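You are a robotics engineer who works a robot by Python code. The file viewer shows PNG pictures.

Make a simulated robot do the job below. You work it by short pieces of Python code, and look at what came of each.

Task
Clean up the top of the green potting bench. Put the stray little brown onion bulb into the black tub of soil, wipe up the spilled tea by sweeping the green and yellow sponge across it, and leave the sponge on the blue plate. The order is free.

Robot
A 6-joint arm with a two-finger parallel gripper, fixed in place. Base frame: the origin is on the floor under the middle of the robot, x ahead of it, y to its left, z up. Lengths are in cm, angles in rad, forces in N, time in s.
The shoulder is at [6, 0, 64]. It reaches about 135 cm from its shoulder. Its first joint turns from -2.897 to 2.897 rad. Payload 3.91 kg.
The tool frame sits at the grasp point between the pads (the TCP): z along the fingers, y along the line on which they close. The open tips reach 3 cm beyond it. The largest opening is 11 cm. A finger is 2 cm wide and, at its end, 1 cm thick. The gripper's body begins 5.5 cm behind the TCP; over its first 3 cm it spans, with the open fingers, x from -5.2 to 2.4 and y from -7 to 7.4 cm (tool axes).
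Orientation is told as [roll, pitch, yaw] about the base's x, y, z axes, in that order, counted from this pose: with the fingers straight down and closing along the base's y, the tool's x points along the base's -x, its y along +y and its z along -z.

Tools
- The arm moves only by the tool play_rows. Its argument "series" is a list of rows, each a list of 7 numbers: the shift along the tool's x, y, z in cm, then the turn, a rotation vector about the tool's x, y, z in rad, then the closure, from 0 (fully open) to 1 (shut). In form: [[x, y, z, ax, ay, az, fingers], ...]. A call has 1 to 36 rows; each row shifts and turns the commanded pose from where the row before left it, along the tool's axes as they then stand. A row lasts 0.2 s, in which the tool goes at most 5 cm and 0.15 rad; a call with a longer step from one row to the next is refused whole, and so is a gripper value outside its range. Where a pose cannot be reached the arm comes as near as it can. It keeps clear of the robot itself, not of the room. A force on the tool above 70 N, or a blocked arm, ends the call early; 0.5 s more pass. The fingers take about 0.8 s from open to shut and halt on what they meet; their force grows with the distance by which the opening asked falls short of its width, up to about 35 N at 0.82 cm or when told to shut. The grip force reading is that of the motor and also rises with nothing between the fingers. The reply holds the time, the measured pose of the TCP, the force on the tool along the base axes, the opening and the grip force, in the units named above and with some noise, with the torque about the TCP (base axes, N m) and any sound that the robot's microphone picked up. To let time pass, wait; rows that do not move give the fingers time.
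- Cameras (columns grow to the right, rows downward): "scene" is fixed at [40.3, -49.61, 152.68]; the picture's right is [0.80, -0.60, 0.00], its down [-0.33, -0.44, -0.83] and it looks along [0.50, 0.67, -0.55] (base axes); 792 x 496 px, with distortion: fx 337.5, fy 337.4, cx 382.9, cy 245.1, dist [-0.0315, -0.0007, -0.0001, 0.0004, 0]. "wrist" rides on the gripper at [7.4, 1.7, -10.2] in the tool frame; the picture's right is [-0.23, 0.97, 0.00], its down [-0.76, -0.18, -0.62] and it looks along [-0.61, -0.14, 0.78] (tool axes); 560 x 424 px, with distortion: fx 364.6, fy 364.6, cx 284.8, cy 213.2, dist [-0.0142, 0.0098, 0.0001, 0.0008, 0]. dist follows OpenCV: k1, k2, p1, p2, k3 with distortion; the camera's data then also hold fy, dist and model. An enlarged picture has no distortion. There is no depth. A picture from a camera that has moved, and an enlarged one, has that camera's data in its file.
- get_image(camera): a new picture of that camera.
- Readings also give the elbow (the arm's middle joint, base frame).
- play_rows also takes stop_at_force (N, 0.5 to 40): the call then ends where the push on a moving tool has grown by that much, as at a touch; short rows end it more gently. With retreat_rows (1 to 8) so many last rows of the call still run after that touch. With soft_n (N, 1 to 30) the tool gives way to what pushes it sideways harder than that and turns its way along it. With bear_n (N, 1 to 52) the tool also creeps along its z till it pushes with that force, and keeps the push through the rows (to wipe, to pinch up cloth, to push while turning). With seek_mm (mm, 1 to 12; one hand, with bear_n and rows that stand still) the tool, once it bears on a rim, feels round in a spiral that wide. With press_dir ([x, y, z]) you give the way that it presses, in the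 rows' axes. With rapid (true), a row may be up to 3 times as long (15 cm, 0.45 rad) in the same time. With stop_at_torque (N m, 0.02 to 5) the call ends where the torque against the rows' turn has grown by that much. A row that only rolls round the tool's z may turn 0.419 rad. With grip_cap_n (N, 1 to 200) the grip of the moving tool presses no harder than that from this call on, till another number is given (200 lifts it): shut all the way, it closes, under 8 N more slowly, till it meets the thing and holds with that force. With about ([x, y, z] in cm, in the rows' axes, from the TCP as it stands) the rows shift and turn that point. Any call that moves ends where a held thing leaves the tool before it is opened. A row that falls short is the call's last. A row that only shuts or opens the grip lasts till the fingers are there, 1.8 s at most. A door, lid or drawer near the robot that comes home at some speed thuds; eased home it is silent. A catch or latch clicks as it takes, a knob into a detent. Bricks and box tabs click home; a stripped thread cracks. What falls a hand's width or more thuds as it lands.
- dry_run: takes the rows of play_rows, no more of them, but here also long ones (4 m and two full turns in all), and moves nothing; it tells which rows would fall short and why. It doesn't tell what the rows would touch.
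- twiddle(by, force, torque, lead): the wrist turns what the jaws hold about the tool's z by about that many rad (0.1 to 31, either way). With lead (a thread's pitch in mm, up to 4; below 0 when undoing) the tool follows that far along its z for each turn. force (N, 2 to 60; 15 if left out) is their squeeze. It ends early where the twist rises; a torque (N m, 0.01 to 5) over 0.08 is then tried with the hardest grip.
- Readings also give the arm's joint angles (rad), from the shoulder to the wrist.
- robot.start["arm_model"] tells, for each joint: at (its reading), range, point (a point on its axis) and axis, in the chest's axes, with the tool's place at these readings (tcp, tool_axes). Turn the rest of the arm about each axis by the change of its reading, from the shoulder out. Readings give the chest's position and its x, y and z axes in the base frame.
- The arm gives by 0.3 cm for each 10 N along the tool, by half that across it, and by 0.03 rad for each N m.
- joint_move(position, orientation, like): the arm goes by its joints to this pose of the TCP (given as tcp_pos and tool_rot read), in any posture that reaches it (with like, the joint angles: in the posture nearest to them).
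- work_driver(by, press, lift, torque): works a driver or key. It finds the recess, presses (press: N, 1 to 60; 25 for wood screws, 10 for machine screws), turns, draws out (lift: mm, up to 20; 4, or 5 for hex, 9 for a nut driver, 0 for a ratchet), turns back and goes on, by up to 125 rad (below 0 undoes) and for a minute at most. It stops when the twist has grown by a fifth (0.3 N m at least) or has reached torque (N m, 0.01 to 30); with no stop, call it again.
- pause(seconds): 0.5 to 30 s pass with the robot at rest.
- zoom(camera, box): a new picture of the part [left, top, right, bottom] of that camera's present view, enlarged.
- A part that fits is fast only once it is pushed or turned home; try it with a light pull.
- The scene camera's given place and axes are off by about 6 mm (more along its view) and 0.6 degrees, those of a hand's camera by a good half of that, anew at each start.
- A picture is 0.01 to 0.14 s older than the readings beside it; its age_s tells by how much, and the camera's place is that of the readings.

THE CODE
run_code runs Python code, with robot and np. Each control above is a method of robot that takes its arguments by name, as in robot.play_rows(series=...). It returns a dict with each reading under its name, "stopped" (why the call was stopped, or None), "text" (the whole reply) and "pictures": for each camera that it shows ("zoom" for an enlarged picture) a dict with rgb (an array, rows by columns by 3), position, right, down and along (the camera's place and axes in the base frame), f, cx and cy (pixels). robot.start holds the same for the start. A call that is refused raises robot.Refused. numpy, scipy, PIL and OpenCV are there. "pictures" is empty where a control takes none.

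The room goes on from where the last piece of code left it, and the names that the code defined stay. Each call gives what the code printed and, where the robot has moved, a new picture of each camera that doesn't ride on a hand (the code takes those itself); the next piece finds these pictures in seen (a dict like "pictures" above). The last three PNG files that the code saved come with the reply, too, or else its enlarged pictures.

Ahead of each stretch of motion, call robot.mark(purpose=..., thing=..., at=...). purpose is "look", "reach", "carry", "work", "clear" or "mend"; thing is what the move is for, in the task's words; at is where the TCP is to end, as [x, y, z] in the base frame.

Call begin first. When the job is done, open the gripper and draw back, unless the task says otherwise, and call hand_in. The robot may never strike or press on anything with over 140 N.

Request:
begin()

```text
The code runs in /workdir/runs/start0.
time: 0.0
tcp_pos: [54.89, 36.74, 116.25]
tool_rot: [0.001, 0.0, 0.0]
contact_force: [-0.5, -0.1, 0.2]
ft_torque: [-0.01, 0.01, -0.03]
gripper_width: 10.99
grasp_force: 0.1
joint angles: [-0.668, 0.065, 0.0, 1.342, -0.009, 1.738, 0.667]
elbow: [12.73, 5.49, 123.02]
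chest position: [6.07, -0.68, 64.22]
chest axes: [[1.0, -0.0002, -0.0028], [0.0002, 0.9999, 0.0109], [0.0028, -0.0109, 0.9999]]
at 0 s; pictures: scene
```

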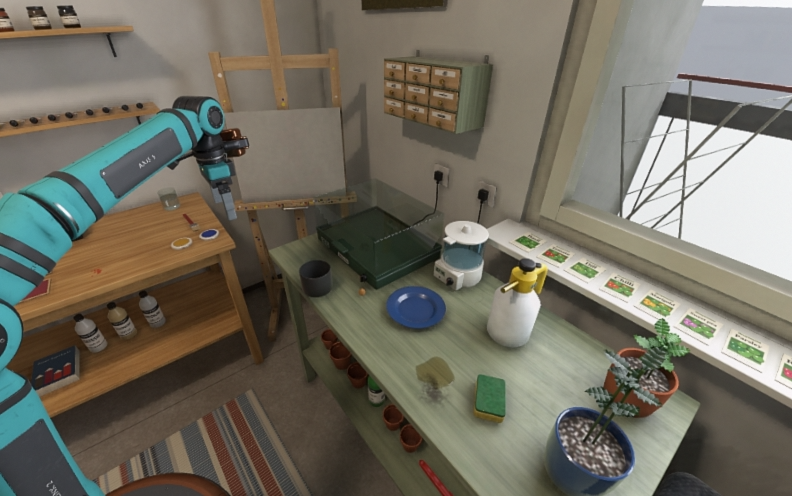

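```python
print(robot.start.keys())
print(robot.start['arm_model'])
for k,v in robot.start['pictures'].items(): print(k,{a:b for a,b in v.items() if a!='rgb'})
z1=robot.zoom(camera='scene',box=[280,230,460,345])
z2=robot.zoom(camera='scene',box=[385,335,545,435])
w=robot.get_image(camera='wrist')
from PIL import Image
Image.fromarray(z1['pictures']['zoom']['rgb']).save('z1.png')
Image.fromarray(z2['pictures']['zoom']['rgb']).save('z2.png')
Image.fromarray(w['pictures']['wrist']['rgb']).save('w.png')
for r in (z1,z2,w):
  for k,v in r['pictures'].items(): print(k,v['rgb'].shape,{a:b for a,b in v.items() if a!='rgb'})
```

```text
dict_keys(['stopped', 'text', 'time', 'tcp_pos', 'tool_rot', 'contact_force', 'ft_torque', 'gripper_width', 'grasp_force', 'joint angles', 'elbow', 'chest position', 'chest axes', 'pictures', 'arm_model'])
{'at': [-0.66794, 0.06528, 0.0, 1.34216, -0.00925, 1.73835, 0.66637], 'range': [[-2.86234, 2.86234], [-1.46608, 2.05949], [0.0, 0.0], [0.03491, 2.56563], [-2.86234, 2.86234], [-2.00713, 2.00713], [-3.00197, 3.00197]], 'point': [[-0.14, 0.53, -15.13], [-0.18, 0.69, -0.14], [0.68, 1.61, 17.6], [6.32, 6.59, 58.67], [19.27, 16.9, 66.01], [48.08, 39.71, 71.89], [48.12, 39.56, 64.89]], 'axis': [[0.0028, -0.0109, -0.9999], [-0.6193, 0.7851, -0.0103], [0.0, 0.0, 0.0], [-0.6193, 0.7851, -0.0103], [0.7742, 0.6128, 0.1581], [-0.6181, 0.7859, -0.0194], [0.0051, -0.0207, -0.9998]], 'slides': [False, False, False, False, False, False, False], 'tcp': [48.19, 39.28, 51.39], 'tool_axes': [[-1.0, -0.0001, -0.0051], [0.0, 0.9998, -0.0207], [0.0051, -0.0207, -0.9998]]}
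scene {'position': array([ 40.3 , -49.61, 152.68]), 'right': array([ 0.7981, -0.6025,  0.    ]), 'down': array([-0.3316, -0.4392, -0.8349]), 'along': array([ 0.503 ,  0.6664, -0.5503]), 'f': 337.5, 'cx': 382.9, 'cy': 245.1, 'fy': 337.4, 'dist': array([-0.0315, -0.0007, -0.0001,  0.0004,  0.    ]), 'model': 'radial', 'age_s': 0.115}
wrist {'position': array([ 47.54,  38.59, 126.51]), 'right': array([2.275e-01, 9.738e-01, 8.000e-04]), 'down': array([ 0.7613, -0.1784,  0.6234]), 'along': array([ 0.6072, -0.1412, -0.7819]), 'f': 364.6, 'cx': 284.8, 'cy': 213.2, 'fy': 364.6, 'dist': array([-0.0142,  0.0098,  0.0001,  0.0008,  0.    ]), 'model': 'radial', 'age_s': 0.12}
zoom (498, 792, 3) {'position': array([ 40.3 , -49.61, 152.68]), 'right': array([ 0.7981, -0.6025,  0.    ]), 'down': array([-0.3316, -0.4392, -0.8349]), 'along': array([ 0.503 ,  0.6664, -0.5503]), 'f': 1453.5, 'cx': 452.2, 'cy': 65.0, 'age_s': 0.115}
zoom (498, 792, 3) {'position': array([ 40.3 , -49.61, 152.68]), 'right': array([ 0.7981, -0.6025,  0.    ]), 'down': array([-0.3316, -0.4392, -0.8349]), 'along': array([ 0.503 ,  0.6664, -0.5503]), 'f': 1627.1, 'cx': -6.7, 'cy': -434.4, 'age_s': 0.115}
wrist (424, 560, 3) {'position': array([ 47.54,  38.59, 126.51]), 'right': array([2.275e-01, 9.738e-01, 8.000e-04]), 'down': array([ 0.7613, -0.1784,  0.6234]), 'along': array([ 0.6072, -0.1412, -0.7819]), 'f': 364.6, 'cx': 284.8, 'cy': 213.2, 'fy': 364.6, 'dist': array([-0.0142,  0.0098,  0.0001,  0.0008,  0.    ]), 'model': 'radial', 'age_s': 0.12}
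at 0 s; pictures: z1.png, z2.png, w.png
```

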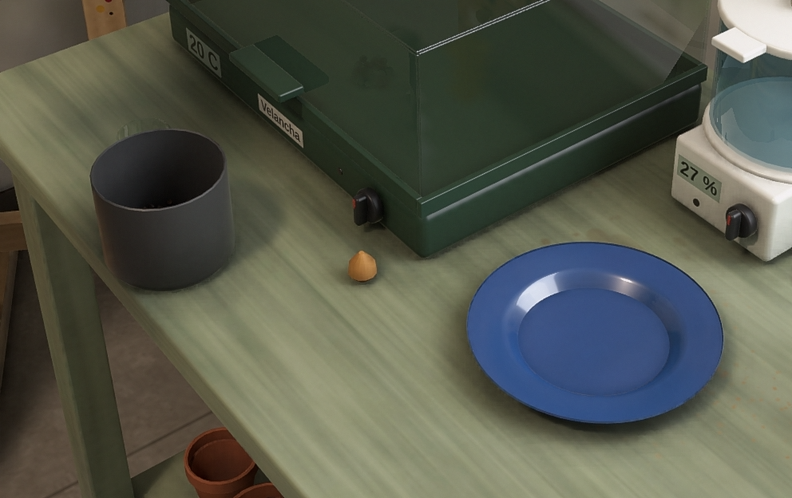

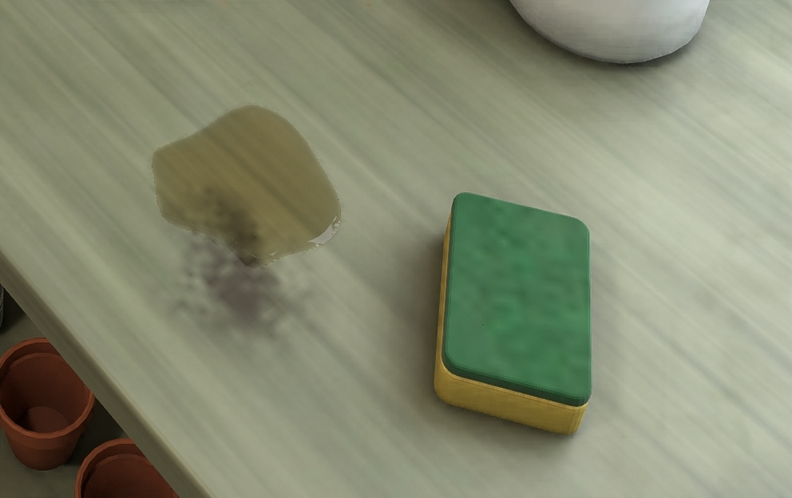

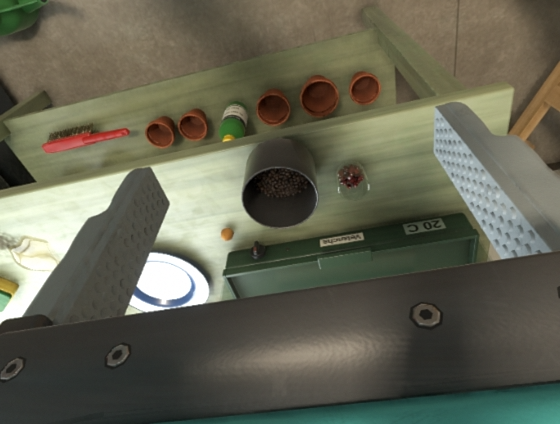

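```python
import cv2
from scipy.spatial.transform import Rotation as Rot
def ray(p,u,v):
    if 'dist' in p:
        K=np.array([[p['f'],0,p['cx']],[0,p.get('fy',p['f']),p['cy']],[0,0,1]])
        x,y=cv2.undistortPoints(np.array([[[u,v]]],float),K,np.array(p['dist']))[0,0]
    else:
        x=(u-p['cx'])/p['f'];y=(v-p['cy'])/p['f']
    d=np.array(p['along'])+x*np.array(p['right'])+y*np.array(p['down'])
    return np.array(p['position'],float),d/np.linalg.norm(d)
def onz(p,u,v,z):
    o,d=ray(p,u,v);return o+d*(z-o[2])/d[2]
def tri(*obs):
    A=np.zeros((3,3));b=np.zeros(3);rs=[]
    for p,u,v in obs:
        o,d=ray(p,u,v);M=np.eye(3)-np.outer(d,d);A+=M;b+=M@o;rs.append((o,M))
    X=np.linalg.solve(A,b)
    return X,[np.linalg.norm(M@(X-o)) for o,M in rs]
def proj(p,X):
    d=np.array(X,float)-p['position'];z=d@p['along'];x=d@p['right']/z;y=d@p['down']/z
    if 'dist' in p:
        k1,k2,p1,p2,k3=p['dist'];r2=x*x+y*y;s=1+k1*r2+k2*r2*r2
        x,y=x*s+2*p1*x*y+p2*(r2+2*x*x),y*s+p1*(r2+2*y*y)+2*p2*x*y
    return np.array([p['cx']+p['f']*x,p['cy']+p.get('fy',p['f'])*y])
def Z(cam,box,name):
    p=robot.zoom(camera=cam,box=box)['pictures']['zoom'];Image.fromarray(p['rgb']).save(name);return p
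S1=z1['pictures']['zoom'];S2=z2['pictures']['zoom'];W0=w['pictures']['wrist'];S0=robot.start['pictures']['scene']
Wa=Z('wrist',[200,125,390,275],'wa.png')
Wb=Z('wrist',[0,205,230,335],'wb.png')
Sa=Z('scene',[292,245,392,308],'sa.png')
print({a:b for a,b in Wa.items() if a!='rgb'},Wa['rgb'].shape)
```

```text
{'position': array([ 47.54,  38.59, 126.51]), 'right': array([2.275e-01, 9.738e-01, 8.000e-04]), 'down': array([ 0.7613, -0.1784,  0.6234]), 'along': array([ 0.6072, -0.1412, -0.7819]), 'f': 1018.9, 'cx': 251.6, 'cy': 247.0, 'age_s': 0.12} (420, 560, 3)
at 0 s; pictures: wa.png, wb.png, sa.png
```

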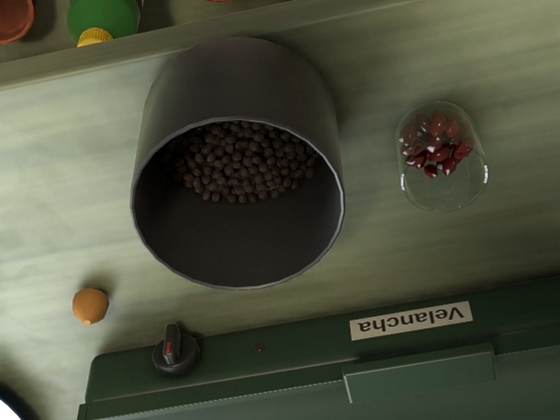

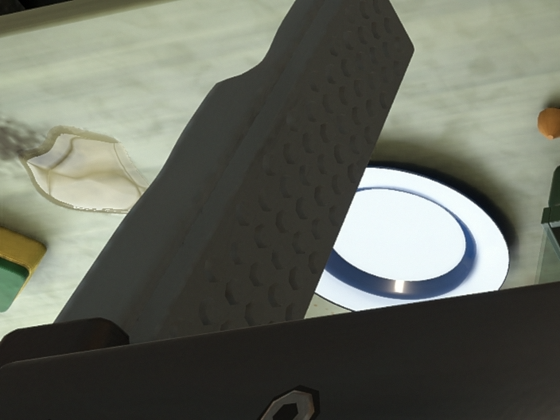

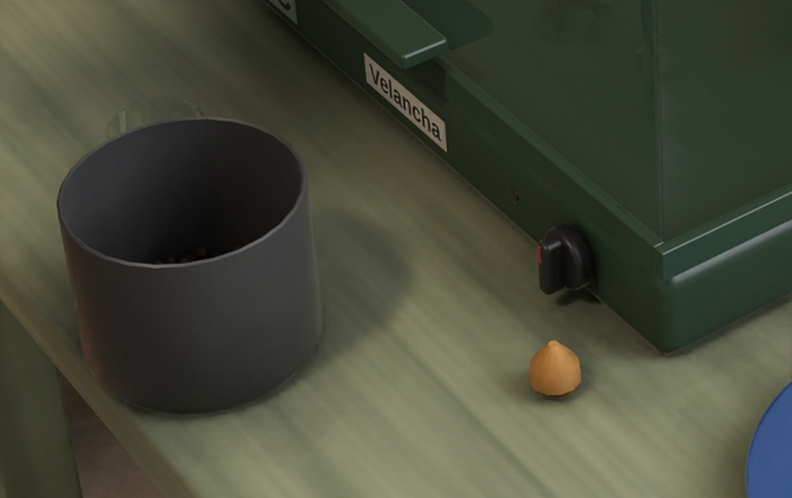

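```python
np.set_printoptions(precision=2,suppress=True)
print('bulb tip',tri((Sa,553,343),(Wa,87,323)))
print('bulb ctr',tri((Sa,555,374),(Wa,90.5,304)))
print('label corners',tri((Sa,365,53),(Wa,472,320)),tri((Sa,447,151),(Wa,350,321)),tri((Sa,445,123),(Wa,353,341)),tri((Sa,367,82),(Wa,467,301)))
print('led',tri((Sa,515,195),(Wa,260,348)))
print('prop corner bottom',tri((Sa,668,354),(Wa,94,355)))
print('knob red',tri((Sa,540,255),(Wa,169,346)))
from scipy.optimize import least_squares
def fitcircle(obs,x0):
    def f(x):
        r=[]
        for p,pts in obs:
            for u,v in pts:
                P=onz(p,u,v,x[2]);r.append(np.hypot(P[0]-x[0],P[1]-x[1])-x[3])
        return r
    s=least_squares(f,x0);return s.x,np.abs(s.fun).max()
print('tub',fitcircle([(Sa,[(58,205),(100,256),(160,266),(240,249),(305,185),(270,132),(200,118),(120,135)]),(Wa,[(132,205),(238,118),(344,200),(240,288),(165,144),(315,260)])],[76,30,86,5]))
print('plate',fitcircle([(S1,[(467,325),(585,242),(723,340),(605,423),(500,268),(690,400)]),(Wb,[(509,255),(370,167),(440,181),(490,215),(500,287),(330,300)])],[90,0,78,10]))
```

```text
bulb tip (array([84.65, 19.93, 82.35]), [np.float64(0.41816574293816594), np.float64(0.41816574293817943)])
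bulb ctr (array([84.67, 19.92, 80.68]), [np.float64(0.40621621672083047), np.float64(0.40621621672085395)])
label corners (array([88.94, 41.84, 82.87]), [np.float64(0.505728666621752), np.float64(0.5057286666217518)]) (array([88.93, 34.86, 81.29]), [np.float64(0.46731174316219654), np.float64(0.46731174316218127)]) (array([88.98, 34.88, 82.89]), [np.float64(0.5288372316385167), np.float64(0.5288372316385167)]) (array([88.91, 41.82, 81.24]), [np.float64(0.5110131573184161), np.float64(0.5110131573184051)])
led (array([89.  , 29.3 , 82.19]), [np.float64(0.48965655366859784), np.float64(0.48965655366859584)])
prop corner bottom (array([89.3 , 18.54, 80.21]), [np.float64(0.33687121448254403), np.float64(0.3368712144825497)])
knob red (array([86.96, 24.29, 82.98]), [np.float64(0.4230517431127117), np.float64(0.4230517431127322)])
tub (array([74.91, 31.53, 87.35,  4.95]), np.float64(0.6787683623557665))
plate (array([93.54,  3.87, 81.9 ,  8.97]), np.float64(0.450097916878601))
at 0 s; pictures: none, as the robot has not moved
```

```python
for zt in (79.0,79.5):
  print('zt',zt)
  sp=[(153,160),(200,130),(245,105),(285,120),(320,165),(341,210),(330,240),(290,255),(250,265),(205,235),(165,218)]
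  print(np.array([onz(S2,u,v,zt) for u,v in sp]))
  print('sponge bottom',[onz(S2,u,v,zt) for u,v in [(434,396),(578,437)]])
  for h in (3,3.5):
    c=np.array([onz(S2,u,v,zt+h) for u,v in [(454,189),(591,219),(591,399),(441,361)]]);print(h,c,c.mean(0),np.linalg.norm(c-np.roll(c,1,0),axis=1))
  print('edge',[onz(S2,u,v,zt) for u,v in [(0,250),(212,497)]],[onz(S1,u,v,zt) for u,v in [(0,135),(300,497)]])
  print('edge w',[onz(Wa,u,v,zt) for u,v in [(0,88),(425,0)]])
  print('spill w',[onz(Wb,u,v,zt) for u,v in [(55,126),(22,162),(50,203),(125,213),(145,186),(110,135)]])
  print('sprayer',[onz(S2,u,v,zt) for u,v in [(550,42),(620,63),(690,42)]])
Sb=Z('scene',[300,160,500,300],'sb.png')
Sc=Z('scene',[440,230,720,496],'sc.png')
Sd=Z('scene',[400,345,480,415],'sd.png')
```

```text
zt 79.0
[[ 79.94 -11.12  79.  ]
 [ 83.23 -11.23  79.  ]
 [ 86.32 -11.52  79.  ]
 [ 87.35 -13.53  79.  ]
 [ 86.77 -16.66  79.  ]
 [ 85.65 -19.19  79.  ]
 [ 83.92 -20.04  79.  ]
 [ 81.7  -19.42  79.  ]
 [ 79.72 -18.61  79.  ]
 [ 79.08 -16.03  79.  ]
 [ 78.12 -14.09  79.  ]]
sponge bottom [array([ 81.8 , -28.55,  79.  ]), array([ 85.52, -33.75,  79.  ])]
3 [[ 89.19 -23.01  82.  ]
 [ 93.22 -28.16  82.  ]
 [ 85.57 -33.7   82.  ]
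 [ 81.63 -28.52  82.  ]] [ 87.4  -28.35  82.  ] [9.36 6.54 9.44 6.5 ]
3.5 [[ 88.85 -23.19  82.5 ]
 [ 92.84 -28.32  82.5 ]
 [ 85.25 -33.81  82.5 ]
 [ 81.34 -28.67  82.5 ]] [ 87.07 -28.5   82.5 ] [9.29 6.5  9.38 6.46]
edge [array([ 70.28, -10.45,  79.  ]), array([ 70.43, -25.68,  79.  ])] [array([70.09, 54.29, 79.  ]), array([69.91,  5.66, 79.  ])]
edge w [array([70.89, 19.47, 79.  ]), array([71.04, 42.04, 79.  ])]
spill w [array([ 78.77, -16.15,  79.  ]), array([ 81.37, -20.99,  79.  ]), array([ 85.74, -21.94,  79.  ]), array([ 88.09, -16.93,  79.  ]), array([ 85.75, -13.55,  79.  ]), array([ 80.46, -12.82,  79.  ])]
sprayer [array([103.25, -18.86,  79.  ]), array([105.15, -22.16,  79.  ]), array([109.61, -23.67,  79.  ])]
zt 79.5
[[ 79.67 -11.38  79.5 ]
 [ 82.94 -11.49  79.5 ]
 [ 86.   -11.78  79.5 ]
 [ 87.03 -13.78  79.5 ]
 [ 86.46 -16.88  79.5 ]
 [ 85.34 -19.4   79.5 ]
 [ 83.63 -20.24  79.5 ]
 [ 81.42 -19.62  79.5 ]
 [ 79.45 -18.82  79.5 ]
 [ 78.82 -16.26  79.5 ]
 [ 77.86 -14.33  79.5 ]]
sponge bottom [array([ 81.52, -28.69,  79.5 ]), array([ 85.22, -33.86,  79.5 ])]
3 [[ 88.85 -23.19  82.5 ]
 [ 92.84 -28.32  82.5 ]
 [ 85.25 -33.81  82.5 ]
 [ 81.34 -28.67  82.5 ]] [ 87.07 -28.5   82.5 ] [9.29 6.5  9.38 6.46]
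3.5 [[ 88.5  -23.38  83.  ]
 [ 92.47 -28.47  83.  ]
 [ 84.93 -33.93  83.  ]
 [ 81.05 -28.82  83.  ]] [ 86.74 -28.65  83.  ] [9.23 6.45 9.31 6.41]
edge [array([ 70.08, -10.71,  79.5 ]), array([ 70.22, -25.84,  79.5 ])] [array([69.89, 53.58, 79.5 ]), array([69.71,  5.29, 79.5 ])]
edge w [array([70.65, 19.68, 79.5 ]), array([70.79, 42.01, 79.5 ])]
spill w [array([ 78.44, -15.57,  79.5 ]), array([ 81.01, -20.36,  79.5 ]), array([ 85.33, -21.3 ,  79.5 ]), array([ 87.66, -16.35,  79.5 ]), array([ 85.35, -13.  ,  79.5 ]), array([ 80.11, -12.28,  79.5 ])]
sprayer [array([102.82, -19.07,  79.5 ]), array([104.71, -22.35,  79.5 ]), array([109.14, -23.84,  79.5 ])]
at 0 s; pictures: sb.png, sc.png, sd.png
```

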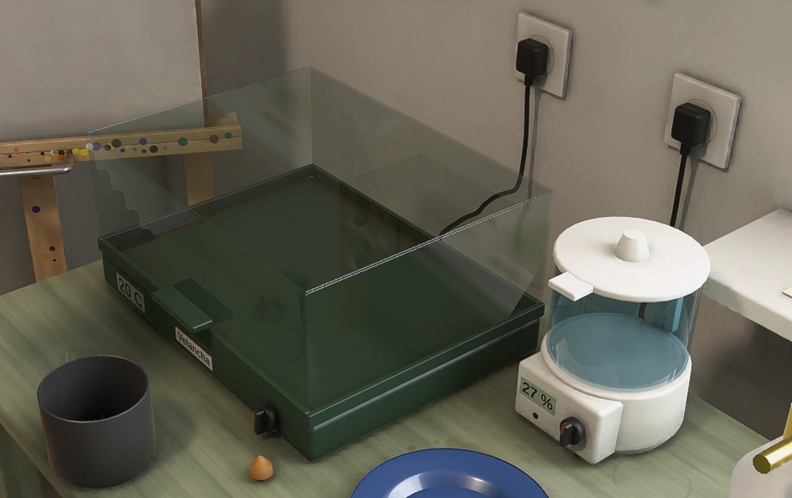

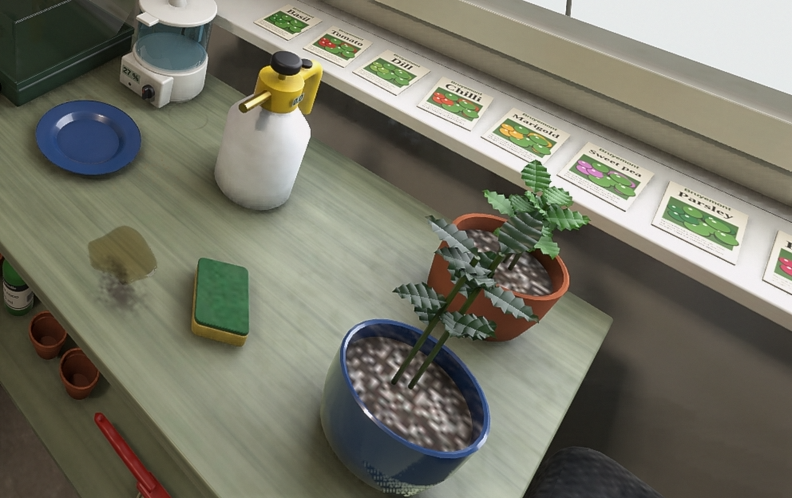

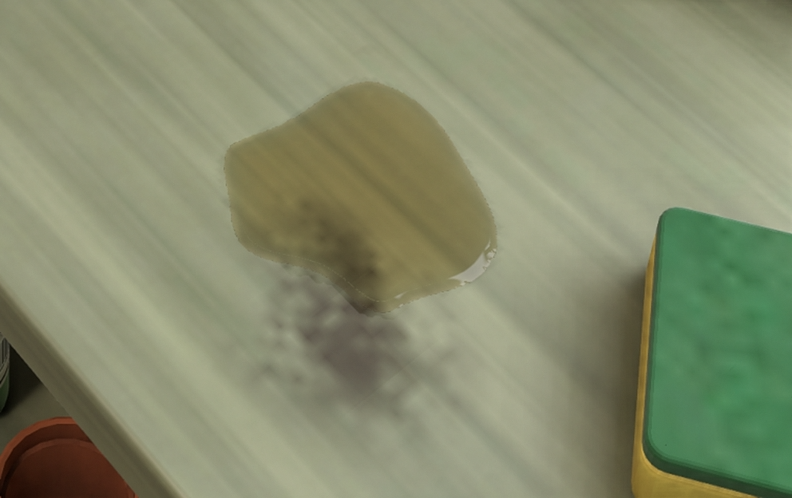

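```python
G=Z('scene',[150,90,300,230],'g.png')
print({a:b for a,b in G.items() if a!='rgb'})
o,d=ray(Sb,306,292)
for z in (93,94,95,96,97): print(onz(Sb,306,292,z),onz(Sb,90,133,z))
print(onz(Sb,311,461,79.5),onz(Sb,311,461,80))
T=np.array([54.89,36.74,116.25])
im=G['rgb'].copy()
def t2b(p): return T+np.array([-p[0],p[1],-p[2]])
for p in [(0,0,0),(0,5.5,3),(0,-5.5,3),(7.4,1.7,-10.2)]:
    u,v=proj(G,t2b(p));cv2.circle(im,(int(u),int(v)),4,(255,0,0),-1)
for z in (-5.5,-8.5):
    c=[proj(G,t2b((x,y,z))) for x,y in [(-5.2,-7),(-5.2,7.4),(2.4,7.4),(2.4,-7)]]
    cv2.polylines(im,[np.array(c).astype(np.int32)],True,(255,255,0),1)
Image.fromarray(im).save('g2.png')
```

```text
{'position': array([ 40.3 , -49.61, 152.68]), 'right': array([ 0.8, -0.6,  0. ]), 'down': array([-0.33, -0.44, -0.83]), 'along': array([ 0.5 ,  0.67, -0.55]), 'f': 1170.1, 'cx': 953.6, 'cy': 550.5, 'age_s': 0.115}
[93.83 25.71 93.  ] [93.76 68.25 93.  ]
[92.94 24.45 94.  ] [92.87 66.27 94.  ]
[92.04 23.19 95.  ] [91.97 64.3  95.  ]
[91.14 21.93 96.  ] [91.08 62.32 96.  ]
[90.25 20.66 97.  ] [90.18 60.35 97.  ]
[89.39 19.09 79.5 ] [89.05 18.62 80.  ]
at 0 s; pictures: g.png, g2.png
```

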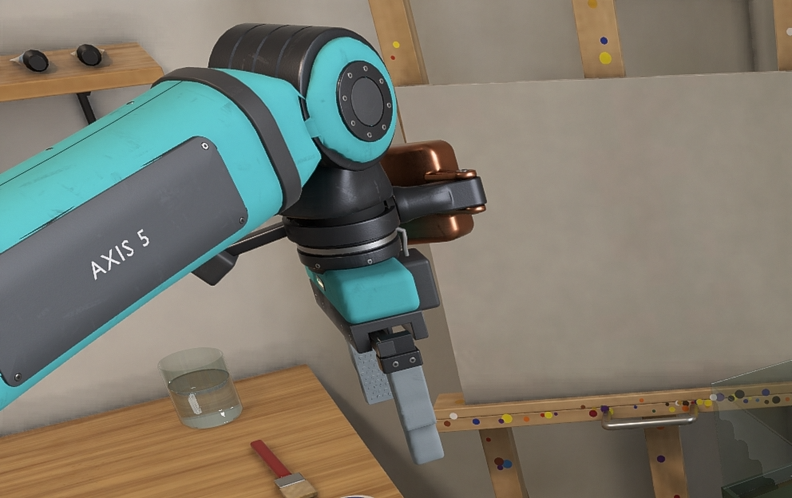

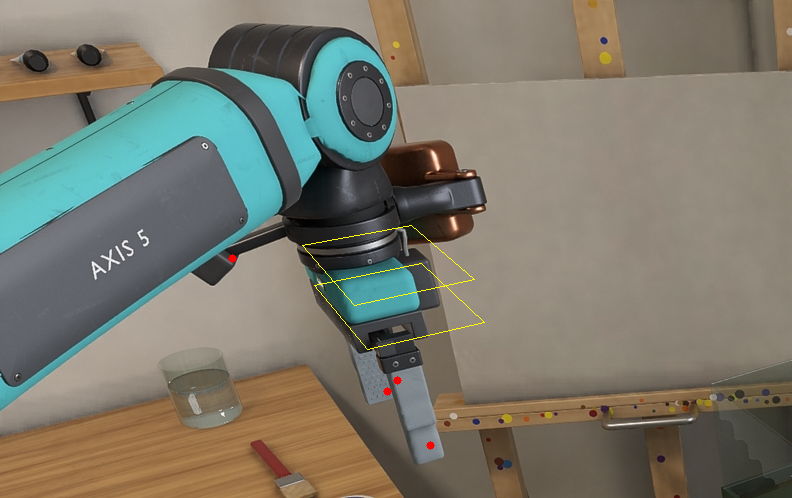

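```python
for uv in [(487,195),(470,238),(450,142),(400,145),(438,290),(418,305),(343,240),(205,280),(365,103)]:
    o,d=ray(G,*uv)
    print(uv,[ (o+d*(T[1]+dy-o[1])/d[1]-T) for dy in (-6,-3,0,3)])
print(Sa['f'],52/Sa['f']*(np.array([84.67,19.92,80.68])-Sa['position'])@Sa['along'], 36/Wa['f']*(np.array([84.67,19.92,80.68])-Wa['position'])@Wa['along'])
B=Z('scene',[345,278,381,304],'b.png')
G2=Z('scene',[190,115,260,185],'g2.png')
```

```text
(487, 195) [array([ 7.46, -6.  , 13.51]), array([ 8.29, -3.  , 12.66]), array([ 9.11, -0.  , 11.8 ]), array([ 9.94,  3.  , 10.95])]
(470, 238) [array([ 5.77, -6.  , 10.96]), array([ 6.53, -3.  , 10.01]), array([ 7.29, -0.  ,  9.06]), array([8.05, 3.  , 8.11])]
(450, 142) [array([ 5.91, -6.  , 17.16]), array([ 6.67, -3.  , 16.44]), array([ 7.44, -0.  , 15.72]), array([ 8.2,  3. , 15. ])]
(400, 145) [array([ 2.91, -6.  , 17.43]), array([ 3.56, -3.  , 16.72]), array([ 4.21, -0.  , 16.01]), array([ 4.87,  3.  , 15.3 ])]
(438, 290) [array([ 2.98, -6.  ,  7.99]), array([ 3.64, -3.  ,  6.93]), array([ 4.29, -0.  ,  5.87]), array([4.95, 3.  , 4.81])]
(418, 305) [array([ 1.51, -6.  ,  7.29]), array([ 2.11, -3.  ,  6.2 ]), array([ 2.71, -0.  ,  5.11]), array([3.31, 3.  , 4.02])]
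(343, 240) [array([-1.81, -6.  , 12.36]), array([-1.33, -3.  , 11.46]), array([-0.86, -0.  , 10.56]), array([-0.38,  3.  ,  9.66])]
(205, 280) [array([-9.78, -6.  , 11.54]), array([-9.6 , -3.  , 10.61]), array([-9.42, -0.  ,  9.68]), array([-9.24,  3.  ,  8.75])]
(365, 103) [array([ 1.54, -6.  , 20.11]), array([ 2.14, -3.  , 19.5 ]), array([ 2.75, -0.  , 18.89]), array([ 3.35,  3.  , 18.28])]
2658.5 2.1178386699266505 2.155831398567082
at 0 s; pictures: b.png, g2.png
```

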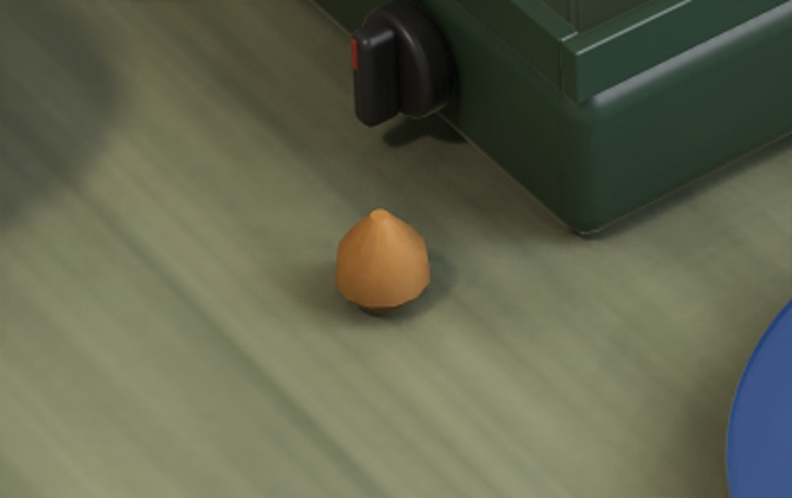

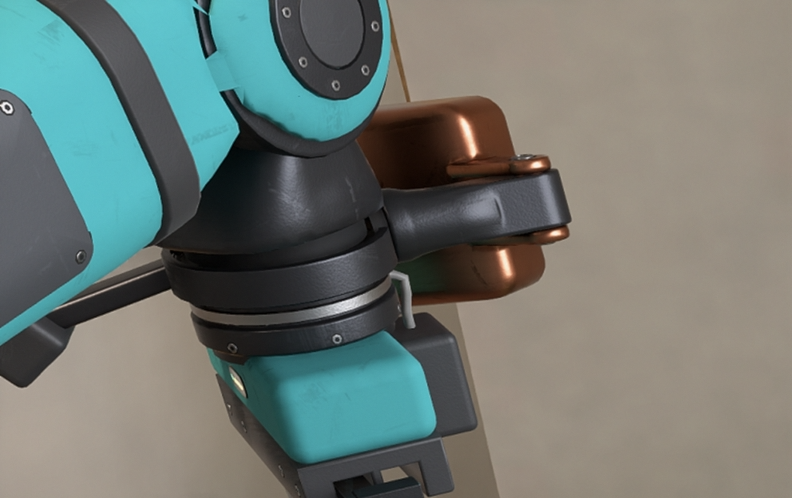

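```python
from scipy.spatial.transform import Slerp
from scipy.interpolate import PchipInterpolator
R0=np.diag([-1.,1,-1])
def RR(roll,pitch,yaw): return Rot.from_euler('xyz',[roll,pitch,yaw]).as_matrix()@R0
def RD(tilt,yaw): return RR(0,-np.radians(tilt),np.radians(yaw))
last=robot.start
def pose(r=None):
    r=r or last
    return np.array(r['tcp_pos'],float),RR(*r['tool_rot'])
def clo(w): return float(np.clip(1-w/11,0,1))
def torows(P0,Rs0,seq):
    rows=[];p,R=P0,Rs0
    for q,Q,g in seq:
        rows.append([*map(float,R.T@(q-p)),*map(float,Rot.from_matrix(R.T@Q).as_rotvec()),float(g)]);p,R=q,Q
    return rows
def plan(wps,g0,v=4.0,w=0.12,blend=3.0,start=None,minrows=3):
    # wps: (pos,R,closure); rounded corners, eased ends
    P0,Rs0=start or pose()
    Ps=[P0]+[np.array(a[0],float) for a in wps];Rs=[Rs0]+[a[1] for a in wps];gs=[g0]+[a[2] for a in wps]
    t=[0]
    for i in range(1,len(Ps)):
        t.append(t[-1]+max(np.linalg.norm(Ps[i]-Ps[i-1])/v,Rot.from_matrix(Rs[i-1].T@Rs[i]).magnitude()/w,1e-3))
    t=np.array(t);Ps=np.array(Ps);sl=Slerp(t,Rot.from_matrix(Rs));Tt=t[-1]
    n=max(minrows,int(np.ceil(Tt+2)))
    sp=np.minimum(1,np.minimum(np.arange(1,n+1),np.arange(n,0,-1))/3.);s=np.cumsum(sp)/sp.sum()*Tt
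    seq=[]
    for x in s:
        x=min(x,Tt);h=min(blend/v,x,Tt-x);xs=np.clip(np.linspace(x-h,x+h,21),0,Tt)
        q=np.array([np.interp(xs,t,Ps[:,k]).mean() for k in range(3)])
        seq.append((q,sl(xs).mean().as_matrix(),np.interp(x,t,gs)))
    return torows(P0,Rs0,seq),seq
def show(r):
    print({k:r[k] for k in ('stopped','time','tcp_pos','tool_rot','contact_force','ft_torque','gripper_width','grasp_force','joint angles')})
def play(rows,**k):
    global last
    last=robot.play_rows(series=rows,**k);print(last['text']);return last
def IMG(cam,name):
    p=robot.get_image(camera=cam)['pictures'][cam];Image.fromarray(p['rgb']).save(name);return p
bulb=np.array([84.67,19.92,80.7])
Rg=RD(30,25)
pre=bulb-Rg[:,2]*11.5
rows,seq=plan([(pre-Rg[:,2]*7,RD(27,22),clo(5.5)),(pre,Rg,clo(5))],0)
print(len(rows),pre);print(np.array([s[0] for s in seq]))
print(robot.dry_run(series=rows+[[0,0,9.2,0,0,0,clo(5)]])['text'])
```

```text
13 [79.46 17.49 90.66]
[[ 55.67  35.99 115.54]
 [ 57.22  34.49 114.13]
 [ 59.54  32.23 112.  ]
 [ 61.87  29.98 109.88]
 [ 64.2   27.72 107.75]
 [ 66.53  25.47 105.63]
 [ 68.85  23.21 103.5 ]
 [ 71.18  20.96 101.38]
 [ 73.51  18.7   99.26]
 [ 75.77  16.81  96.99]
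 [ 77.7   16.67  94.01]
 [ 78.87  17.22  91.78]
 [ 79.46  17.49  90.66]]
every row is in reach
at 0 s; pictures: scene
```

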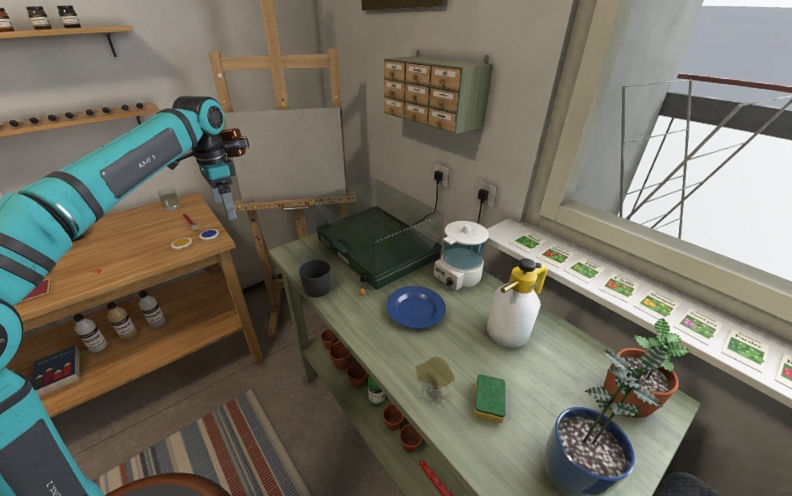

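```python
rows,seq=plan([(pre+np.array([-3.5,0.3,6]),RD(27,22),clo(5.5)),(pre,Rg,clo(5))],0)
robot.mark(purpose='reach',thing='little brown onion bulb',at=list(map(float,bulb-Rg[:,2]*2.4)))
play(rows)
W1=IMG('wrist','w1.png')
print(proj(W1,bulb))
u,v=proj(W1,bulb)
W1z=Z('wrist',[int(u-80),int(v-60),int(u+80),int(v+60)],'w1z.png')
S3=Z('scene',[260,150,440,320],'s3.png')
```

```text
time: 4.2
tcp_pos: [79.25, 17.69, 90.72]
tool_rot: [0.004, -0.523, 0.431]
contact_force: [-0.6, 0.8, -0.1]
ft_torque: [-0.01, -0.02, 0.02]
gripper_width: 4.97
grasp_force: 0.2
joint angles: [-0.225, 0.126, 0.0, 1.784, 0.145, 0.724, -0.293]
elbow: [17.75, 2.58, 122.12]
joints allow a turn about the tool's z of: [3.316, -2.618]
chest position: [6.16, -0.77, 64.04]
chest axes: [[1.0, 0.0, -0.0036], [0.0, 0.9999, 0.0117], [0.0036, -0.0117, 0.9999]]
[279.26  86.48]
at 4 s; pictures: scene, w1.png, w1z.png, s3.png
```

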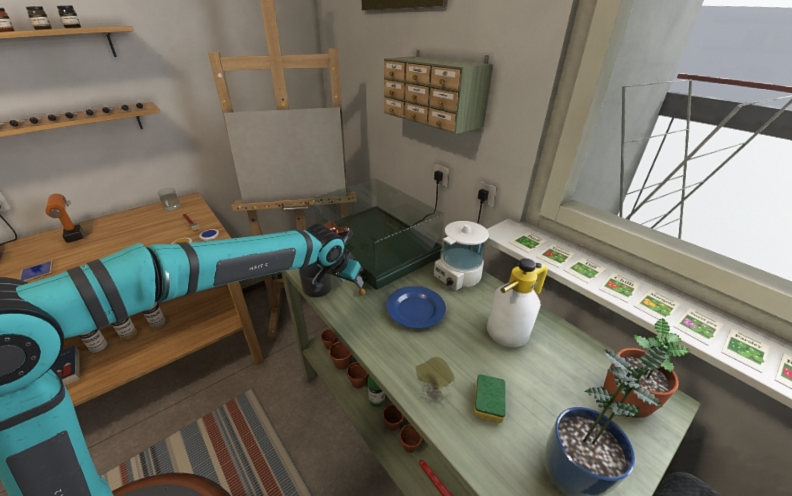

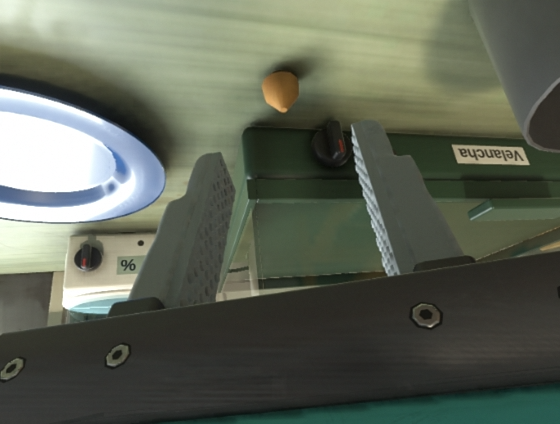

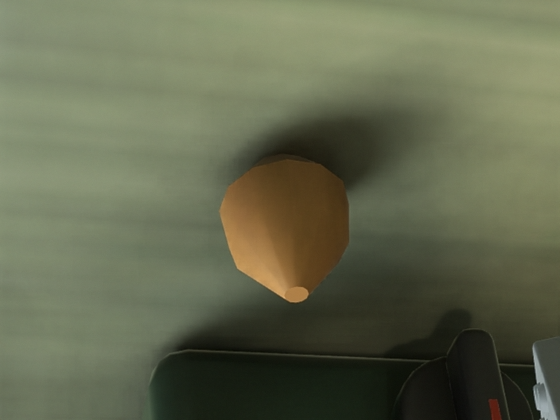

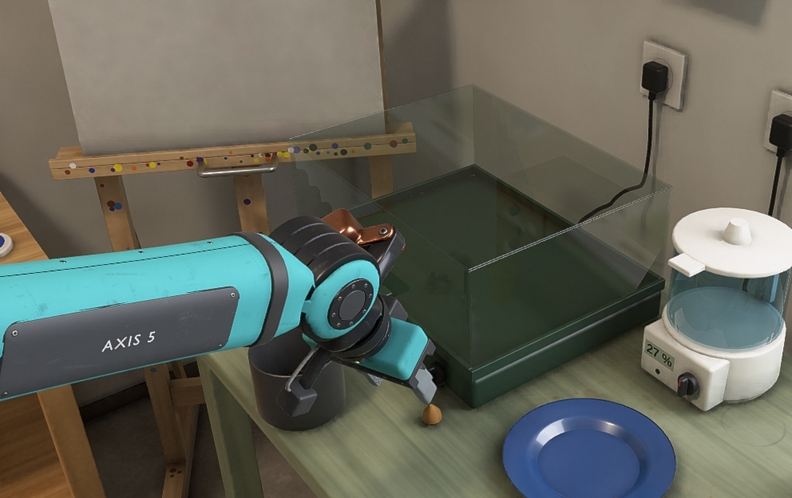

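```python
P1,R1=pose()
W1a=Z('wrist',[180,100,400,265],'w1a.png')
W1b=Z('wrist',[420,110,560,215],'w1b.png')
W1c=Z('wrist',[0,70,280,280],'w1c.png')
print('bulb tip',tri((Sa,553,343),(Wa,87,323),(W1z,296,294)), tri((Wa,87,323),(W1z,296,294)), tri((Sa,553,343),(W1z,296,294)))
print('bulb ctr',tri((Sa,555,374),(Wa,90.5,304),(W1z,285,212)))
for p in [(1,2.485,3),(-1,2.485,3),(1,-2.485,3),(-1,-2.485,3),(1,3.485,3),(1,-3.485,3)]:
    print(p,proj(W1a,P1+R1@np.array(p)))
# bronze bracket in tool frame
def intool(p,P,R):
    q=dict(p);q['position']=R.T@(p['position']-P)
    for k in('right','down','along'):q[k]=R.T@p[k]
    return q
Pa,Ra=pose(robot.start)
print('bolt',tri((intool(G,Pa,Ra),466,171),(intool(S3,P1,R1),385,231)))
print('bronze top corner',tri((intool(G,Pa,Ra),445,142),(intool(S3,P1,R1),343,209)))
```

```text
bulb tip (array([84.65, 19.94, 82.39]), [np.float64(0.44403410752780653), np.float64(0.3934651632314626), np.float64(0.060179297936052596)]) (array([84.95, 19.99, 82.41]), [np.float64(0.1604041758671176), np.float64(0.1604041758671004)]) (array([84.3 , 19.78, 82.48]), [np.float64(0.23183299085430562), np.float64(0.23183299085427944)])
bulb ctr (array([84.67, 19.95, 80.68]), [np.float64(0.41063489026005107), np.float64(0.4032361497561243), np.float64(0.04286801482330755)])
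(1, 2.485, 3) [405.32  53.27]
(-1, 2.485, 3) [421.88 163.39]
(1, -2.485, 3) [ 97.92 119.72]
(-1, -2.485, 3) [136.9  220.02]
(1, 3.485, 3) [470.89  39.09]
(1, -3.485, 3) [ 39.55 132.34]
bolt (array([ -8.3 ,   0.85, -13.44]), [np.float64(0.02407801344980499), np.float64(0.024078013449808693)])
bronze top corner (array([ -8.61,   5.33, -14.54]), [np.float64(0.16776301731275056), np.float64(0.1677630173127456)])
at 4 s; pictures: w1a.png, w1b.png, w1c.png
```

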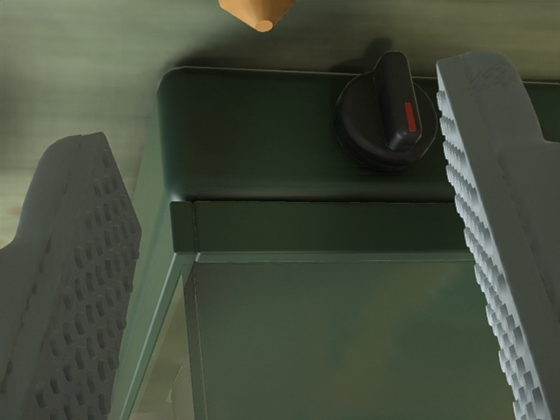

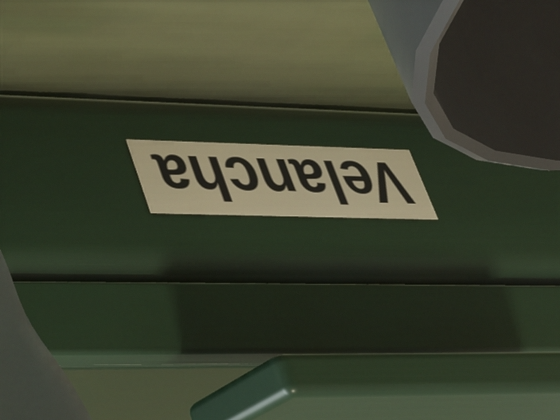

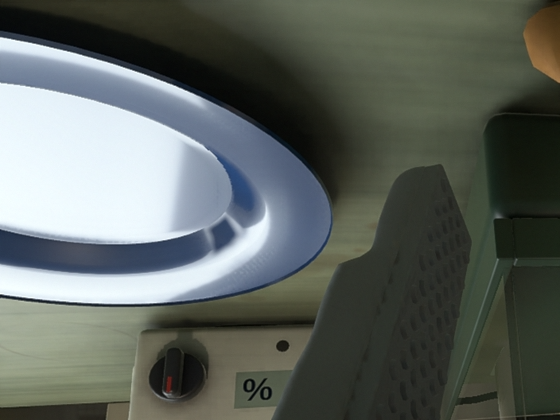

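```python
def corr(p,x,PR=None):
    q=dict(p)
    if PR is None:
        dR=Rot.from_rotvec(x[3:6]).as_matrix();q['position']=p['position']+x[0:3]
    else:
        R=PR[1];dR=Rot.from_rotvec(R@x[9:12]).as_matrix();q['position']=p['position']+R@x[6:9]
    for k in('right','down','along'):q[k]=dR@p[k]
    return q
A0=(Pa,Ra);A1=(P1,R1)
feats={
'tip':[(Sa,None,553,343),(Wa,A0,87,323),(W1z,A1,296,294)],
'ctr':[(Sa,None,555,374),(Wa,A0,90.5,304),(W1z,A1,285,212)],
'l1':[(Sa,None,365,53),(Wa,A0,472,320),(W1b,A1,438,219)],
'l2':[(Sa,None,447,151),(Wa,A0,350,321),(W1b,A1,126,139)],
'l3':[(Sa,None,445,123),(Wa,A0,353,341),(W1b,A1,151,212)],
'l4':[(Sa,None,367,82),(Wa,A0,467,301),(W1b,A1,409,150)],
'red':[(Sa,None,540,255),(Wa,A0,169,346),(W1a,A1,410,117)],
'hled':[(S1,None,696,202),(W1c,A1,283,346)],
'hred':[(S1,None,729,219),(W1c,A1,169,385)],
'lidc':[(Sa,None,664,280),(Wa,A0,79,405),(W1a,A1,171,202)],
}
known=[(W1a,A1,(1,2.485,3),1,437,62),(W1a,A1,(1,-2.485,3),-1,103,132),(W1a,A1,(-1,-2.485,3),-1,141,228),
 (W0,A0,(1,5.495,3),1,434,107),(W0,A0,(-1,5.495,3),1,434,150),(W0,A0,(1,-5.495,3),-1,151,167),(W0,A0,(-1,-5.495,3),-1,169,202)]
def BA():
    names=list(feats)
    X0=np.concatenate([tri(*[(o[0],o[2],o[3]) for o in feats[n]])[0] for n in names])
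    def f(x):
        r=list(x[0:3]/0.6)+list(x[3:6]/0.008)+list(x[6:9]/0.3)+list(x[9:12]/0.005)+[x[12]/0.2,x[13]/0.15,x[14]/0.1]
        for i,n in enumerate(names):
            X=x[15+3*i:18+3*i]
            for p,PR,u,v in feats[n]:
                dist=np.linalg.norm(X-p['position']);sg=np.hypot(1.5,p['f']*0.05/dist)*(2 if n=='ctr' else 1)
                r+=list((proj(corr(p,x,PR),X)-[u,v])/sg)
        for p,PR,q,s,u,v in known:
            q=np.array(q,float)+[q[0]*x[13],s*x[12],x[14]]
            r+=list((proj(corr(p,x,PR),PR[0]+PR[1]@q)-[u,v])/(p['f']*0.07/14))
        return np.array(r)
    s=least_squares(f,np.r_[np.zeros(15),X0])
    print('cost',s.cost,len(s.fun),np.abs(s.fun).max());print(np.round(s.x[:15],4).tolist())
    cov=np.linalg.inv(s.jac.T@s.jac);sd=np.sqrt(np.diag(cov))
    pts={n:s.x[15+3*i:18+3*i] for i,n in enumerate(names)}
    for i,n in enumerate(names):print(n,pts[n],sd[15+3*i:18+3*i])
    return s.x[:15],pts
cx_,pts=BA()
# bench height from the propagator's bottom edge
xf=np.mean([pts[k][0] for k in('l1','l2','l3','l4')])
for p,PR,u,v in[(W1a,A1,250,69),(W1b,A1,200,103),(Sa,None,630,324)]:
    o,d=ray(corr(p,cx_,PR),u,v);print(o+d*(xf+0.03-o[0])/d[0])
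print('tub',fitcircle([(corr(Sa,cx_),[(58,205),(100,256),(160,266),(240,249),(305,185),(270,132),(200,118),(120,135)]),(corr(Wa,cx_,A0),[(132,205),(238,118),(344,200),(240,288),(165,144),(315,260)]),(corr(W1b,cx_,A1),[(416,55),(415,105),(435,137),(480,160)])],[76,30,86,5]))
print('plate',fitcircle([(corr(S1,cx_),[(467,325),(585,242),(723,340),(605,423),(500,268),(690,400)]),(corr(Wb,cx_,A0),[(509,255),(370,167),(440,181),(490,215),(500,287),(330,300)]),(corr(W1c,cx_,A1),[(0,32),(150,71),(280,139),(332,215),(280,281),(120,305),(0,298)])],[90,0,78,10]))
```

```text
cost 5.664105273302734 85 1.2846784343161641
[0.1122, -0.2841, 0.1249, 0.0054, 0.0043, -0.0066, -0.1065, -0.2551, 0.3854, 0.0039, 0.0038, 0.0018, 0.1471, -0.0811, -0.0133]
tip [84.58 19.61 82.46] [0.17 0.09 0.15]
ctr [84.58 19.62 80.78] [0.23 0.13 0.22]
l1 [88.89 41.39 83.06] [0.13 0.15 0.14]
l2 [88.91 34.45 81.38] [0.15 0.14 0.14]
l3 [88.94 34.48 83.02] [0.15 0.14 0.13]
l4 [88.87 41.37 81.42] [0.13 0.15 0.14]
red [86.91 23.94 83.14] [0.17 0.11 0.14]
hled [108.79   9.1   81.85] [0.34 0.12 0.17]
hred [106.85   4.1   84.36] [0.32 0.12 0.15]
lidc [88.94 17.94 84.6 ] [0.19 0.09 0.13]
[88.93 20.46 80.4 ]
[88.93 36.57 80.4 ]
[88.93 20.45 80.63]
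tub (array([74.71, 31.13, 87.97,  4.89]), np.float64(0.1470183735252757))
plate (array([93.39,  3.71, 81.9 ,  8.94]), np.float64(0.20448814136535454))
at 4 s; pictures: none, as the robot has not moved
```

```python
c=pts['ctr']
for z in (79.5,79.7,79.9,80.1,80.3):
    a=onz(corr(W1z,cx_,A1),283,154,z);b=onz(corr(B,cx_),382,316,z)
    t1=onz(corr(Sa,cx_),200,414,z);t2=onz(corr(Wa,cx_,A0),240,37,z)
    print(z,np.linalg.norm((a-c)[:2]),np.linalg.norm((b-c)[:2]),np.linalg.norm(t1[:2]-[74.71,31.13]),np.linalg.norm(t2[:2]-[74.71,31.13]), onz(corr(S1,cx_),150,316,z),onz(corr(Wa,cx_,A0),0,88,z))
for z in (80.7,80.9,81.1):
    print(z,[onz(corr(W1z,cx_,A1),u,v,z) for u,v in [(220,210),(349,200),(287,160)]])
# soil level: far edge of soil in wrist picture
for z in (81,82,83,84):
    print(z,np.linalg.norm(onz(corr(Wa,cx_,A0),240,203,z)[:2]-[74.71,31.13]),np.linalg.norm(onz(corr(Sa,cx_),200,248,z)[:2]-[74.71,31.13]))
```

```text
79.5 0.10631201549295652 0.10688722221587615 4.00560943322307 4.483721498272555 [70.25 26.15 79.5 ] [70.35 19.36 79.5 ]
79.7 0.2352659411778174 0.3168379545665455 4.231826325752442 4.584603309716979 [70.17 25.95 79.7 ] [70.25 19.44 79.7 ]
79.9 0.4325293381875415 0.5386197835605842 4.4583549953031225 4.685486178328061 [70.09 25.74 79.9 ] [70.15 19.52 79.9 ]
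80.1 0.6375711259006168 0.7619710123356671 4.685150218505701 4.78637003725974 [70.   25.53 80.1 ] [70.05 19.6  80.1 ]
80.3 0.8447461154962425 0.9858255153143914 4.912175075136373 4.887254825184722 [69.92 25.32 80.3 ] [69.96 19.68 80.3 ]
80.7 [array([84.7 , 18.53, 80.7 ]), array([84.24, 20.66, 80.7 ]), array([83.47, 19.41, 80.7 ])]
80.9 [array([84.48, 18.47, 80.9 ]), array([84.03, 20.58, 80.9 ]), array([83.27, 19.35, 80.9 ])]
81.1 [array([84.27, 18.42, 81.1 ]), array([83.82, 20.49, 81.1 ]), array([83.07, 19.28, 81.1 ])]
81 4.710820810284269 5.007882528010982
82 3.9860755416352758 3.7166736279212804
83 3.2614459601400063 2.429409334290356
84 2.53703119580335 1.159304957943524
at 4 s; pictures: none, as the robot has not moved
```

```python
bulb=np.array([84.48,19.58,81.0])
Rg=RD(27,25)
grasp=bulb-Rg@np.array([0.3,0,2.5])
print(grasp,grasp+Rg@np.array([1,0,3]))
rows,seq=plan([(grasp,Rg,clo(5))],clo(5),v=2.0)
robot.mark(purpose='reach',thing='little brown onion bulb',at=list(map(float,grasp)))
play(rows)
A2=pose()
W2=IMG('wrist','w2.png')
W2a=Z('wrist',[180,90,400,255],'w2a.png')
S4=Z('scene',[290,215,430,320],'s4.png')
print(proj(corr(W2a,cx_,A2),pts['tip']),proj(corr(W2a,cx_,A2),bulb))
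```

```text
[83.69 19.21 83.36] [84.12 19.41 80.24]
time: 6.0
tcp_pos: [83.59, 19.21, 83.16]
tool_rot: [-0.008, -0.475, 0.446]
contact_force: [0.0, -0.3, 0.6]
ft_torque: [0.02, -0.03, 0.01]
gripper_width: 4.97
grasp_force: 0.0
joint angles: [-0.236, 0.25, 0.0, 1.759, 0.127, 0.667, -0.295]
elbow: [24.63, 4.51, 120.43]
joints allow a turn about the tool's z of: [3.316, -2.618]
chest position: [6.2, -0.76, 64.04]
chest axes: [[1.0, 0.0, -0.0042], [0.0, 0.9999, 0.0115], [0.0042, -0.0115, 0.9999]]
[291.02 272.46] [280.26 183.74]
at 6 s; pictures: scene, w2.png, w2a.png, s4.png
```

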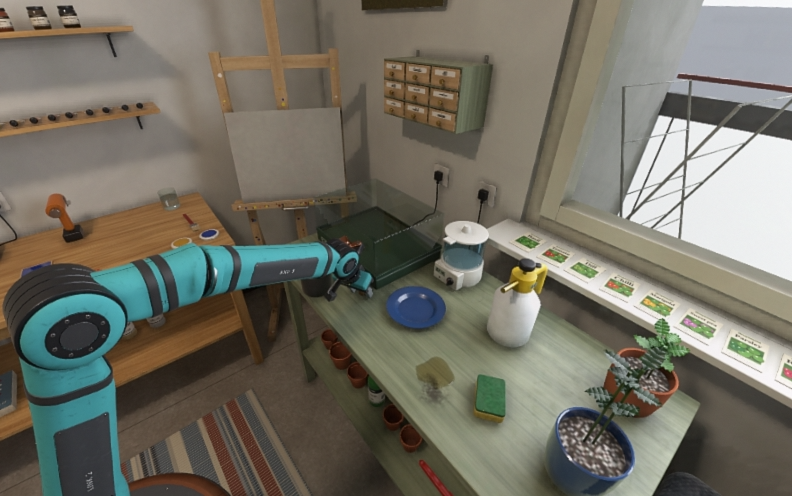

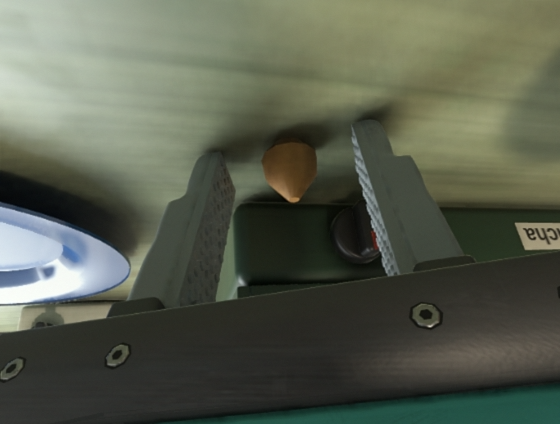

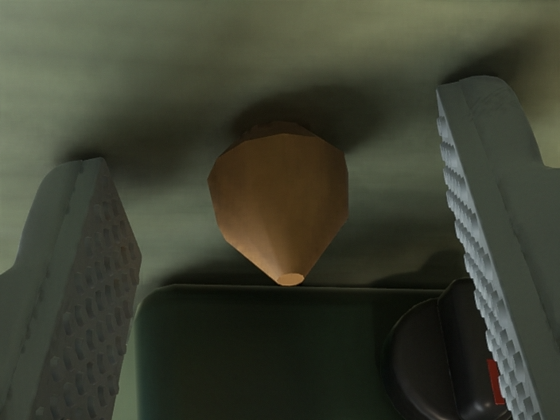

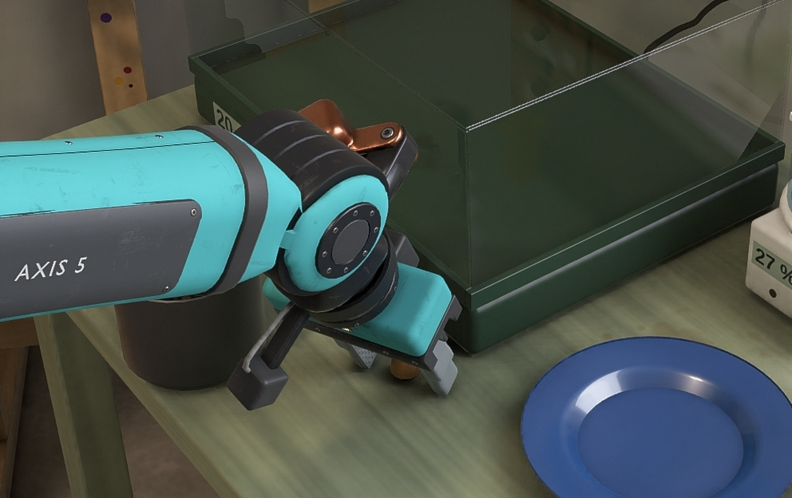

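```python
play([[0,0,0,0,0,0,1.0]],grip_cap_n=10)
W3a=Z('wrist',[180,90,400,255],'w3a.png')
```

```text
time: 8.3
tcp_pos: [83.65, 19.02, 83.27]
tool_rot: [0.002, -0.474, 0.437]
contact_force: [0.2, 0.3, -0.3]
mean force: [-0.12, 0.09, 0.09]
ft_torque: [0.0, 0.03, 0.01]
gripper_width: 2.03
grasp_force: 8.0
joint angles: [-0.234, 0.25, 0.0, 1.756, 0.133, 0.675, -0.293]
elbow: [24.63, 4.51, 120.43]
joints allow a turn about the tool's z of: [3.316, -2.618]
chest position: [6.19, -0.76, 64.04]
chest axes: [[1.0, 0.0001, -0.0041], [0.0, 0.9999, 0.0116], [0.0041, -0.0116, 0.9999]]
at 8 s; pictures: scene, w3a.png
```

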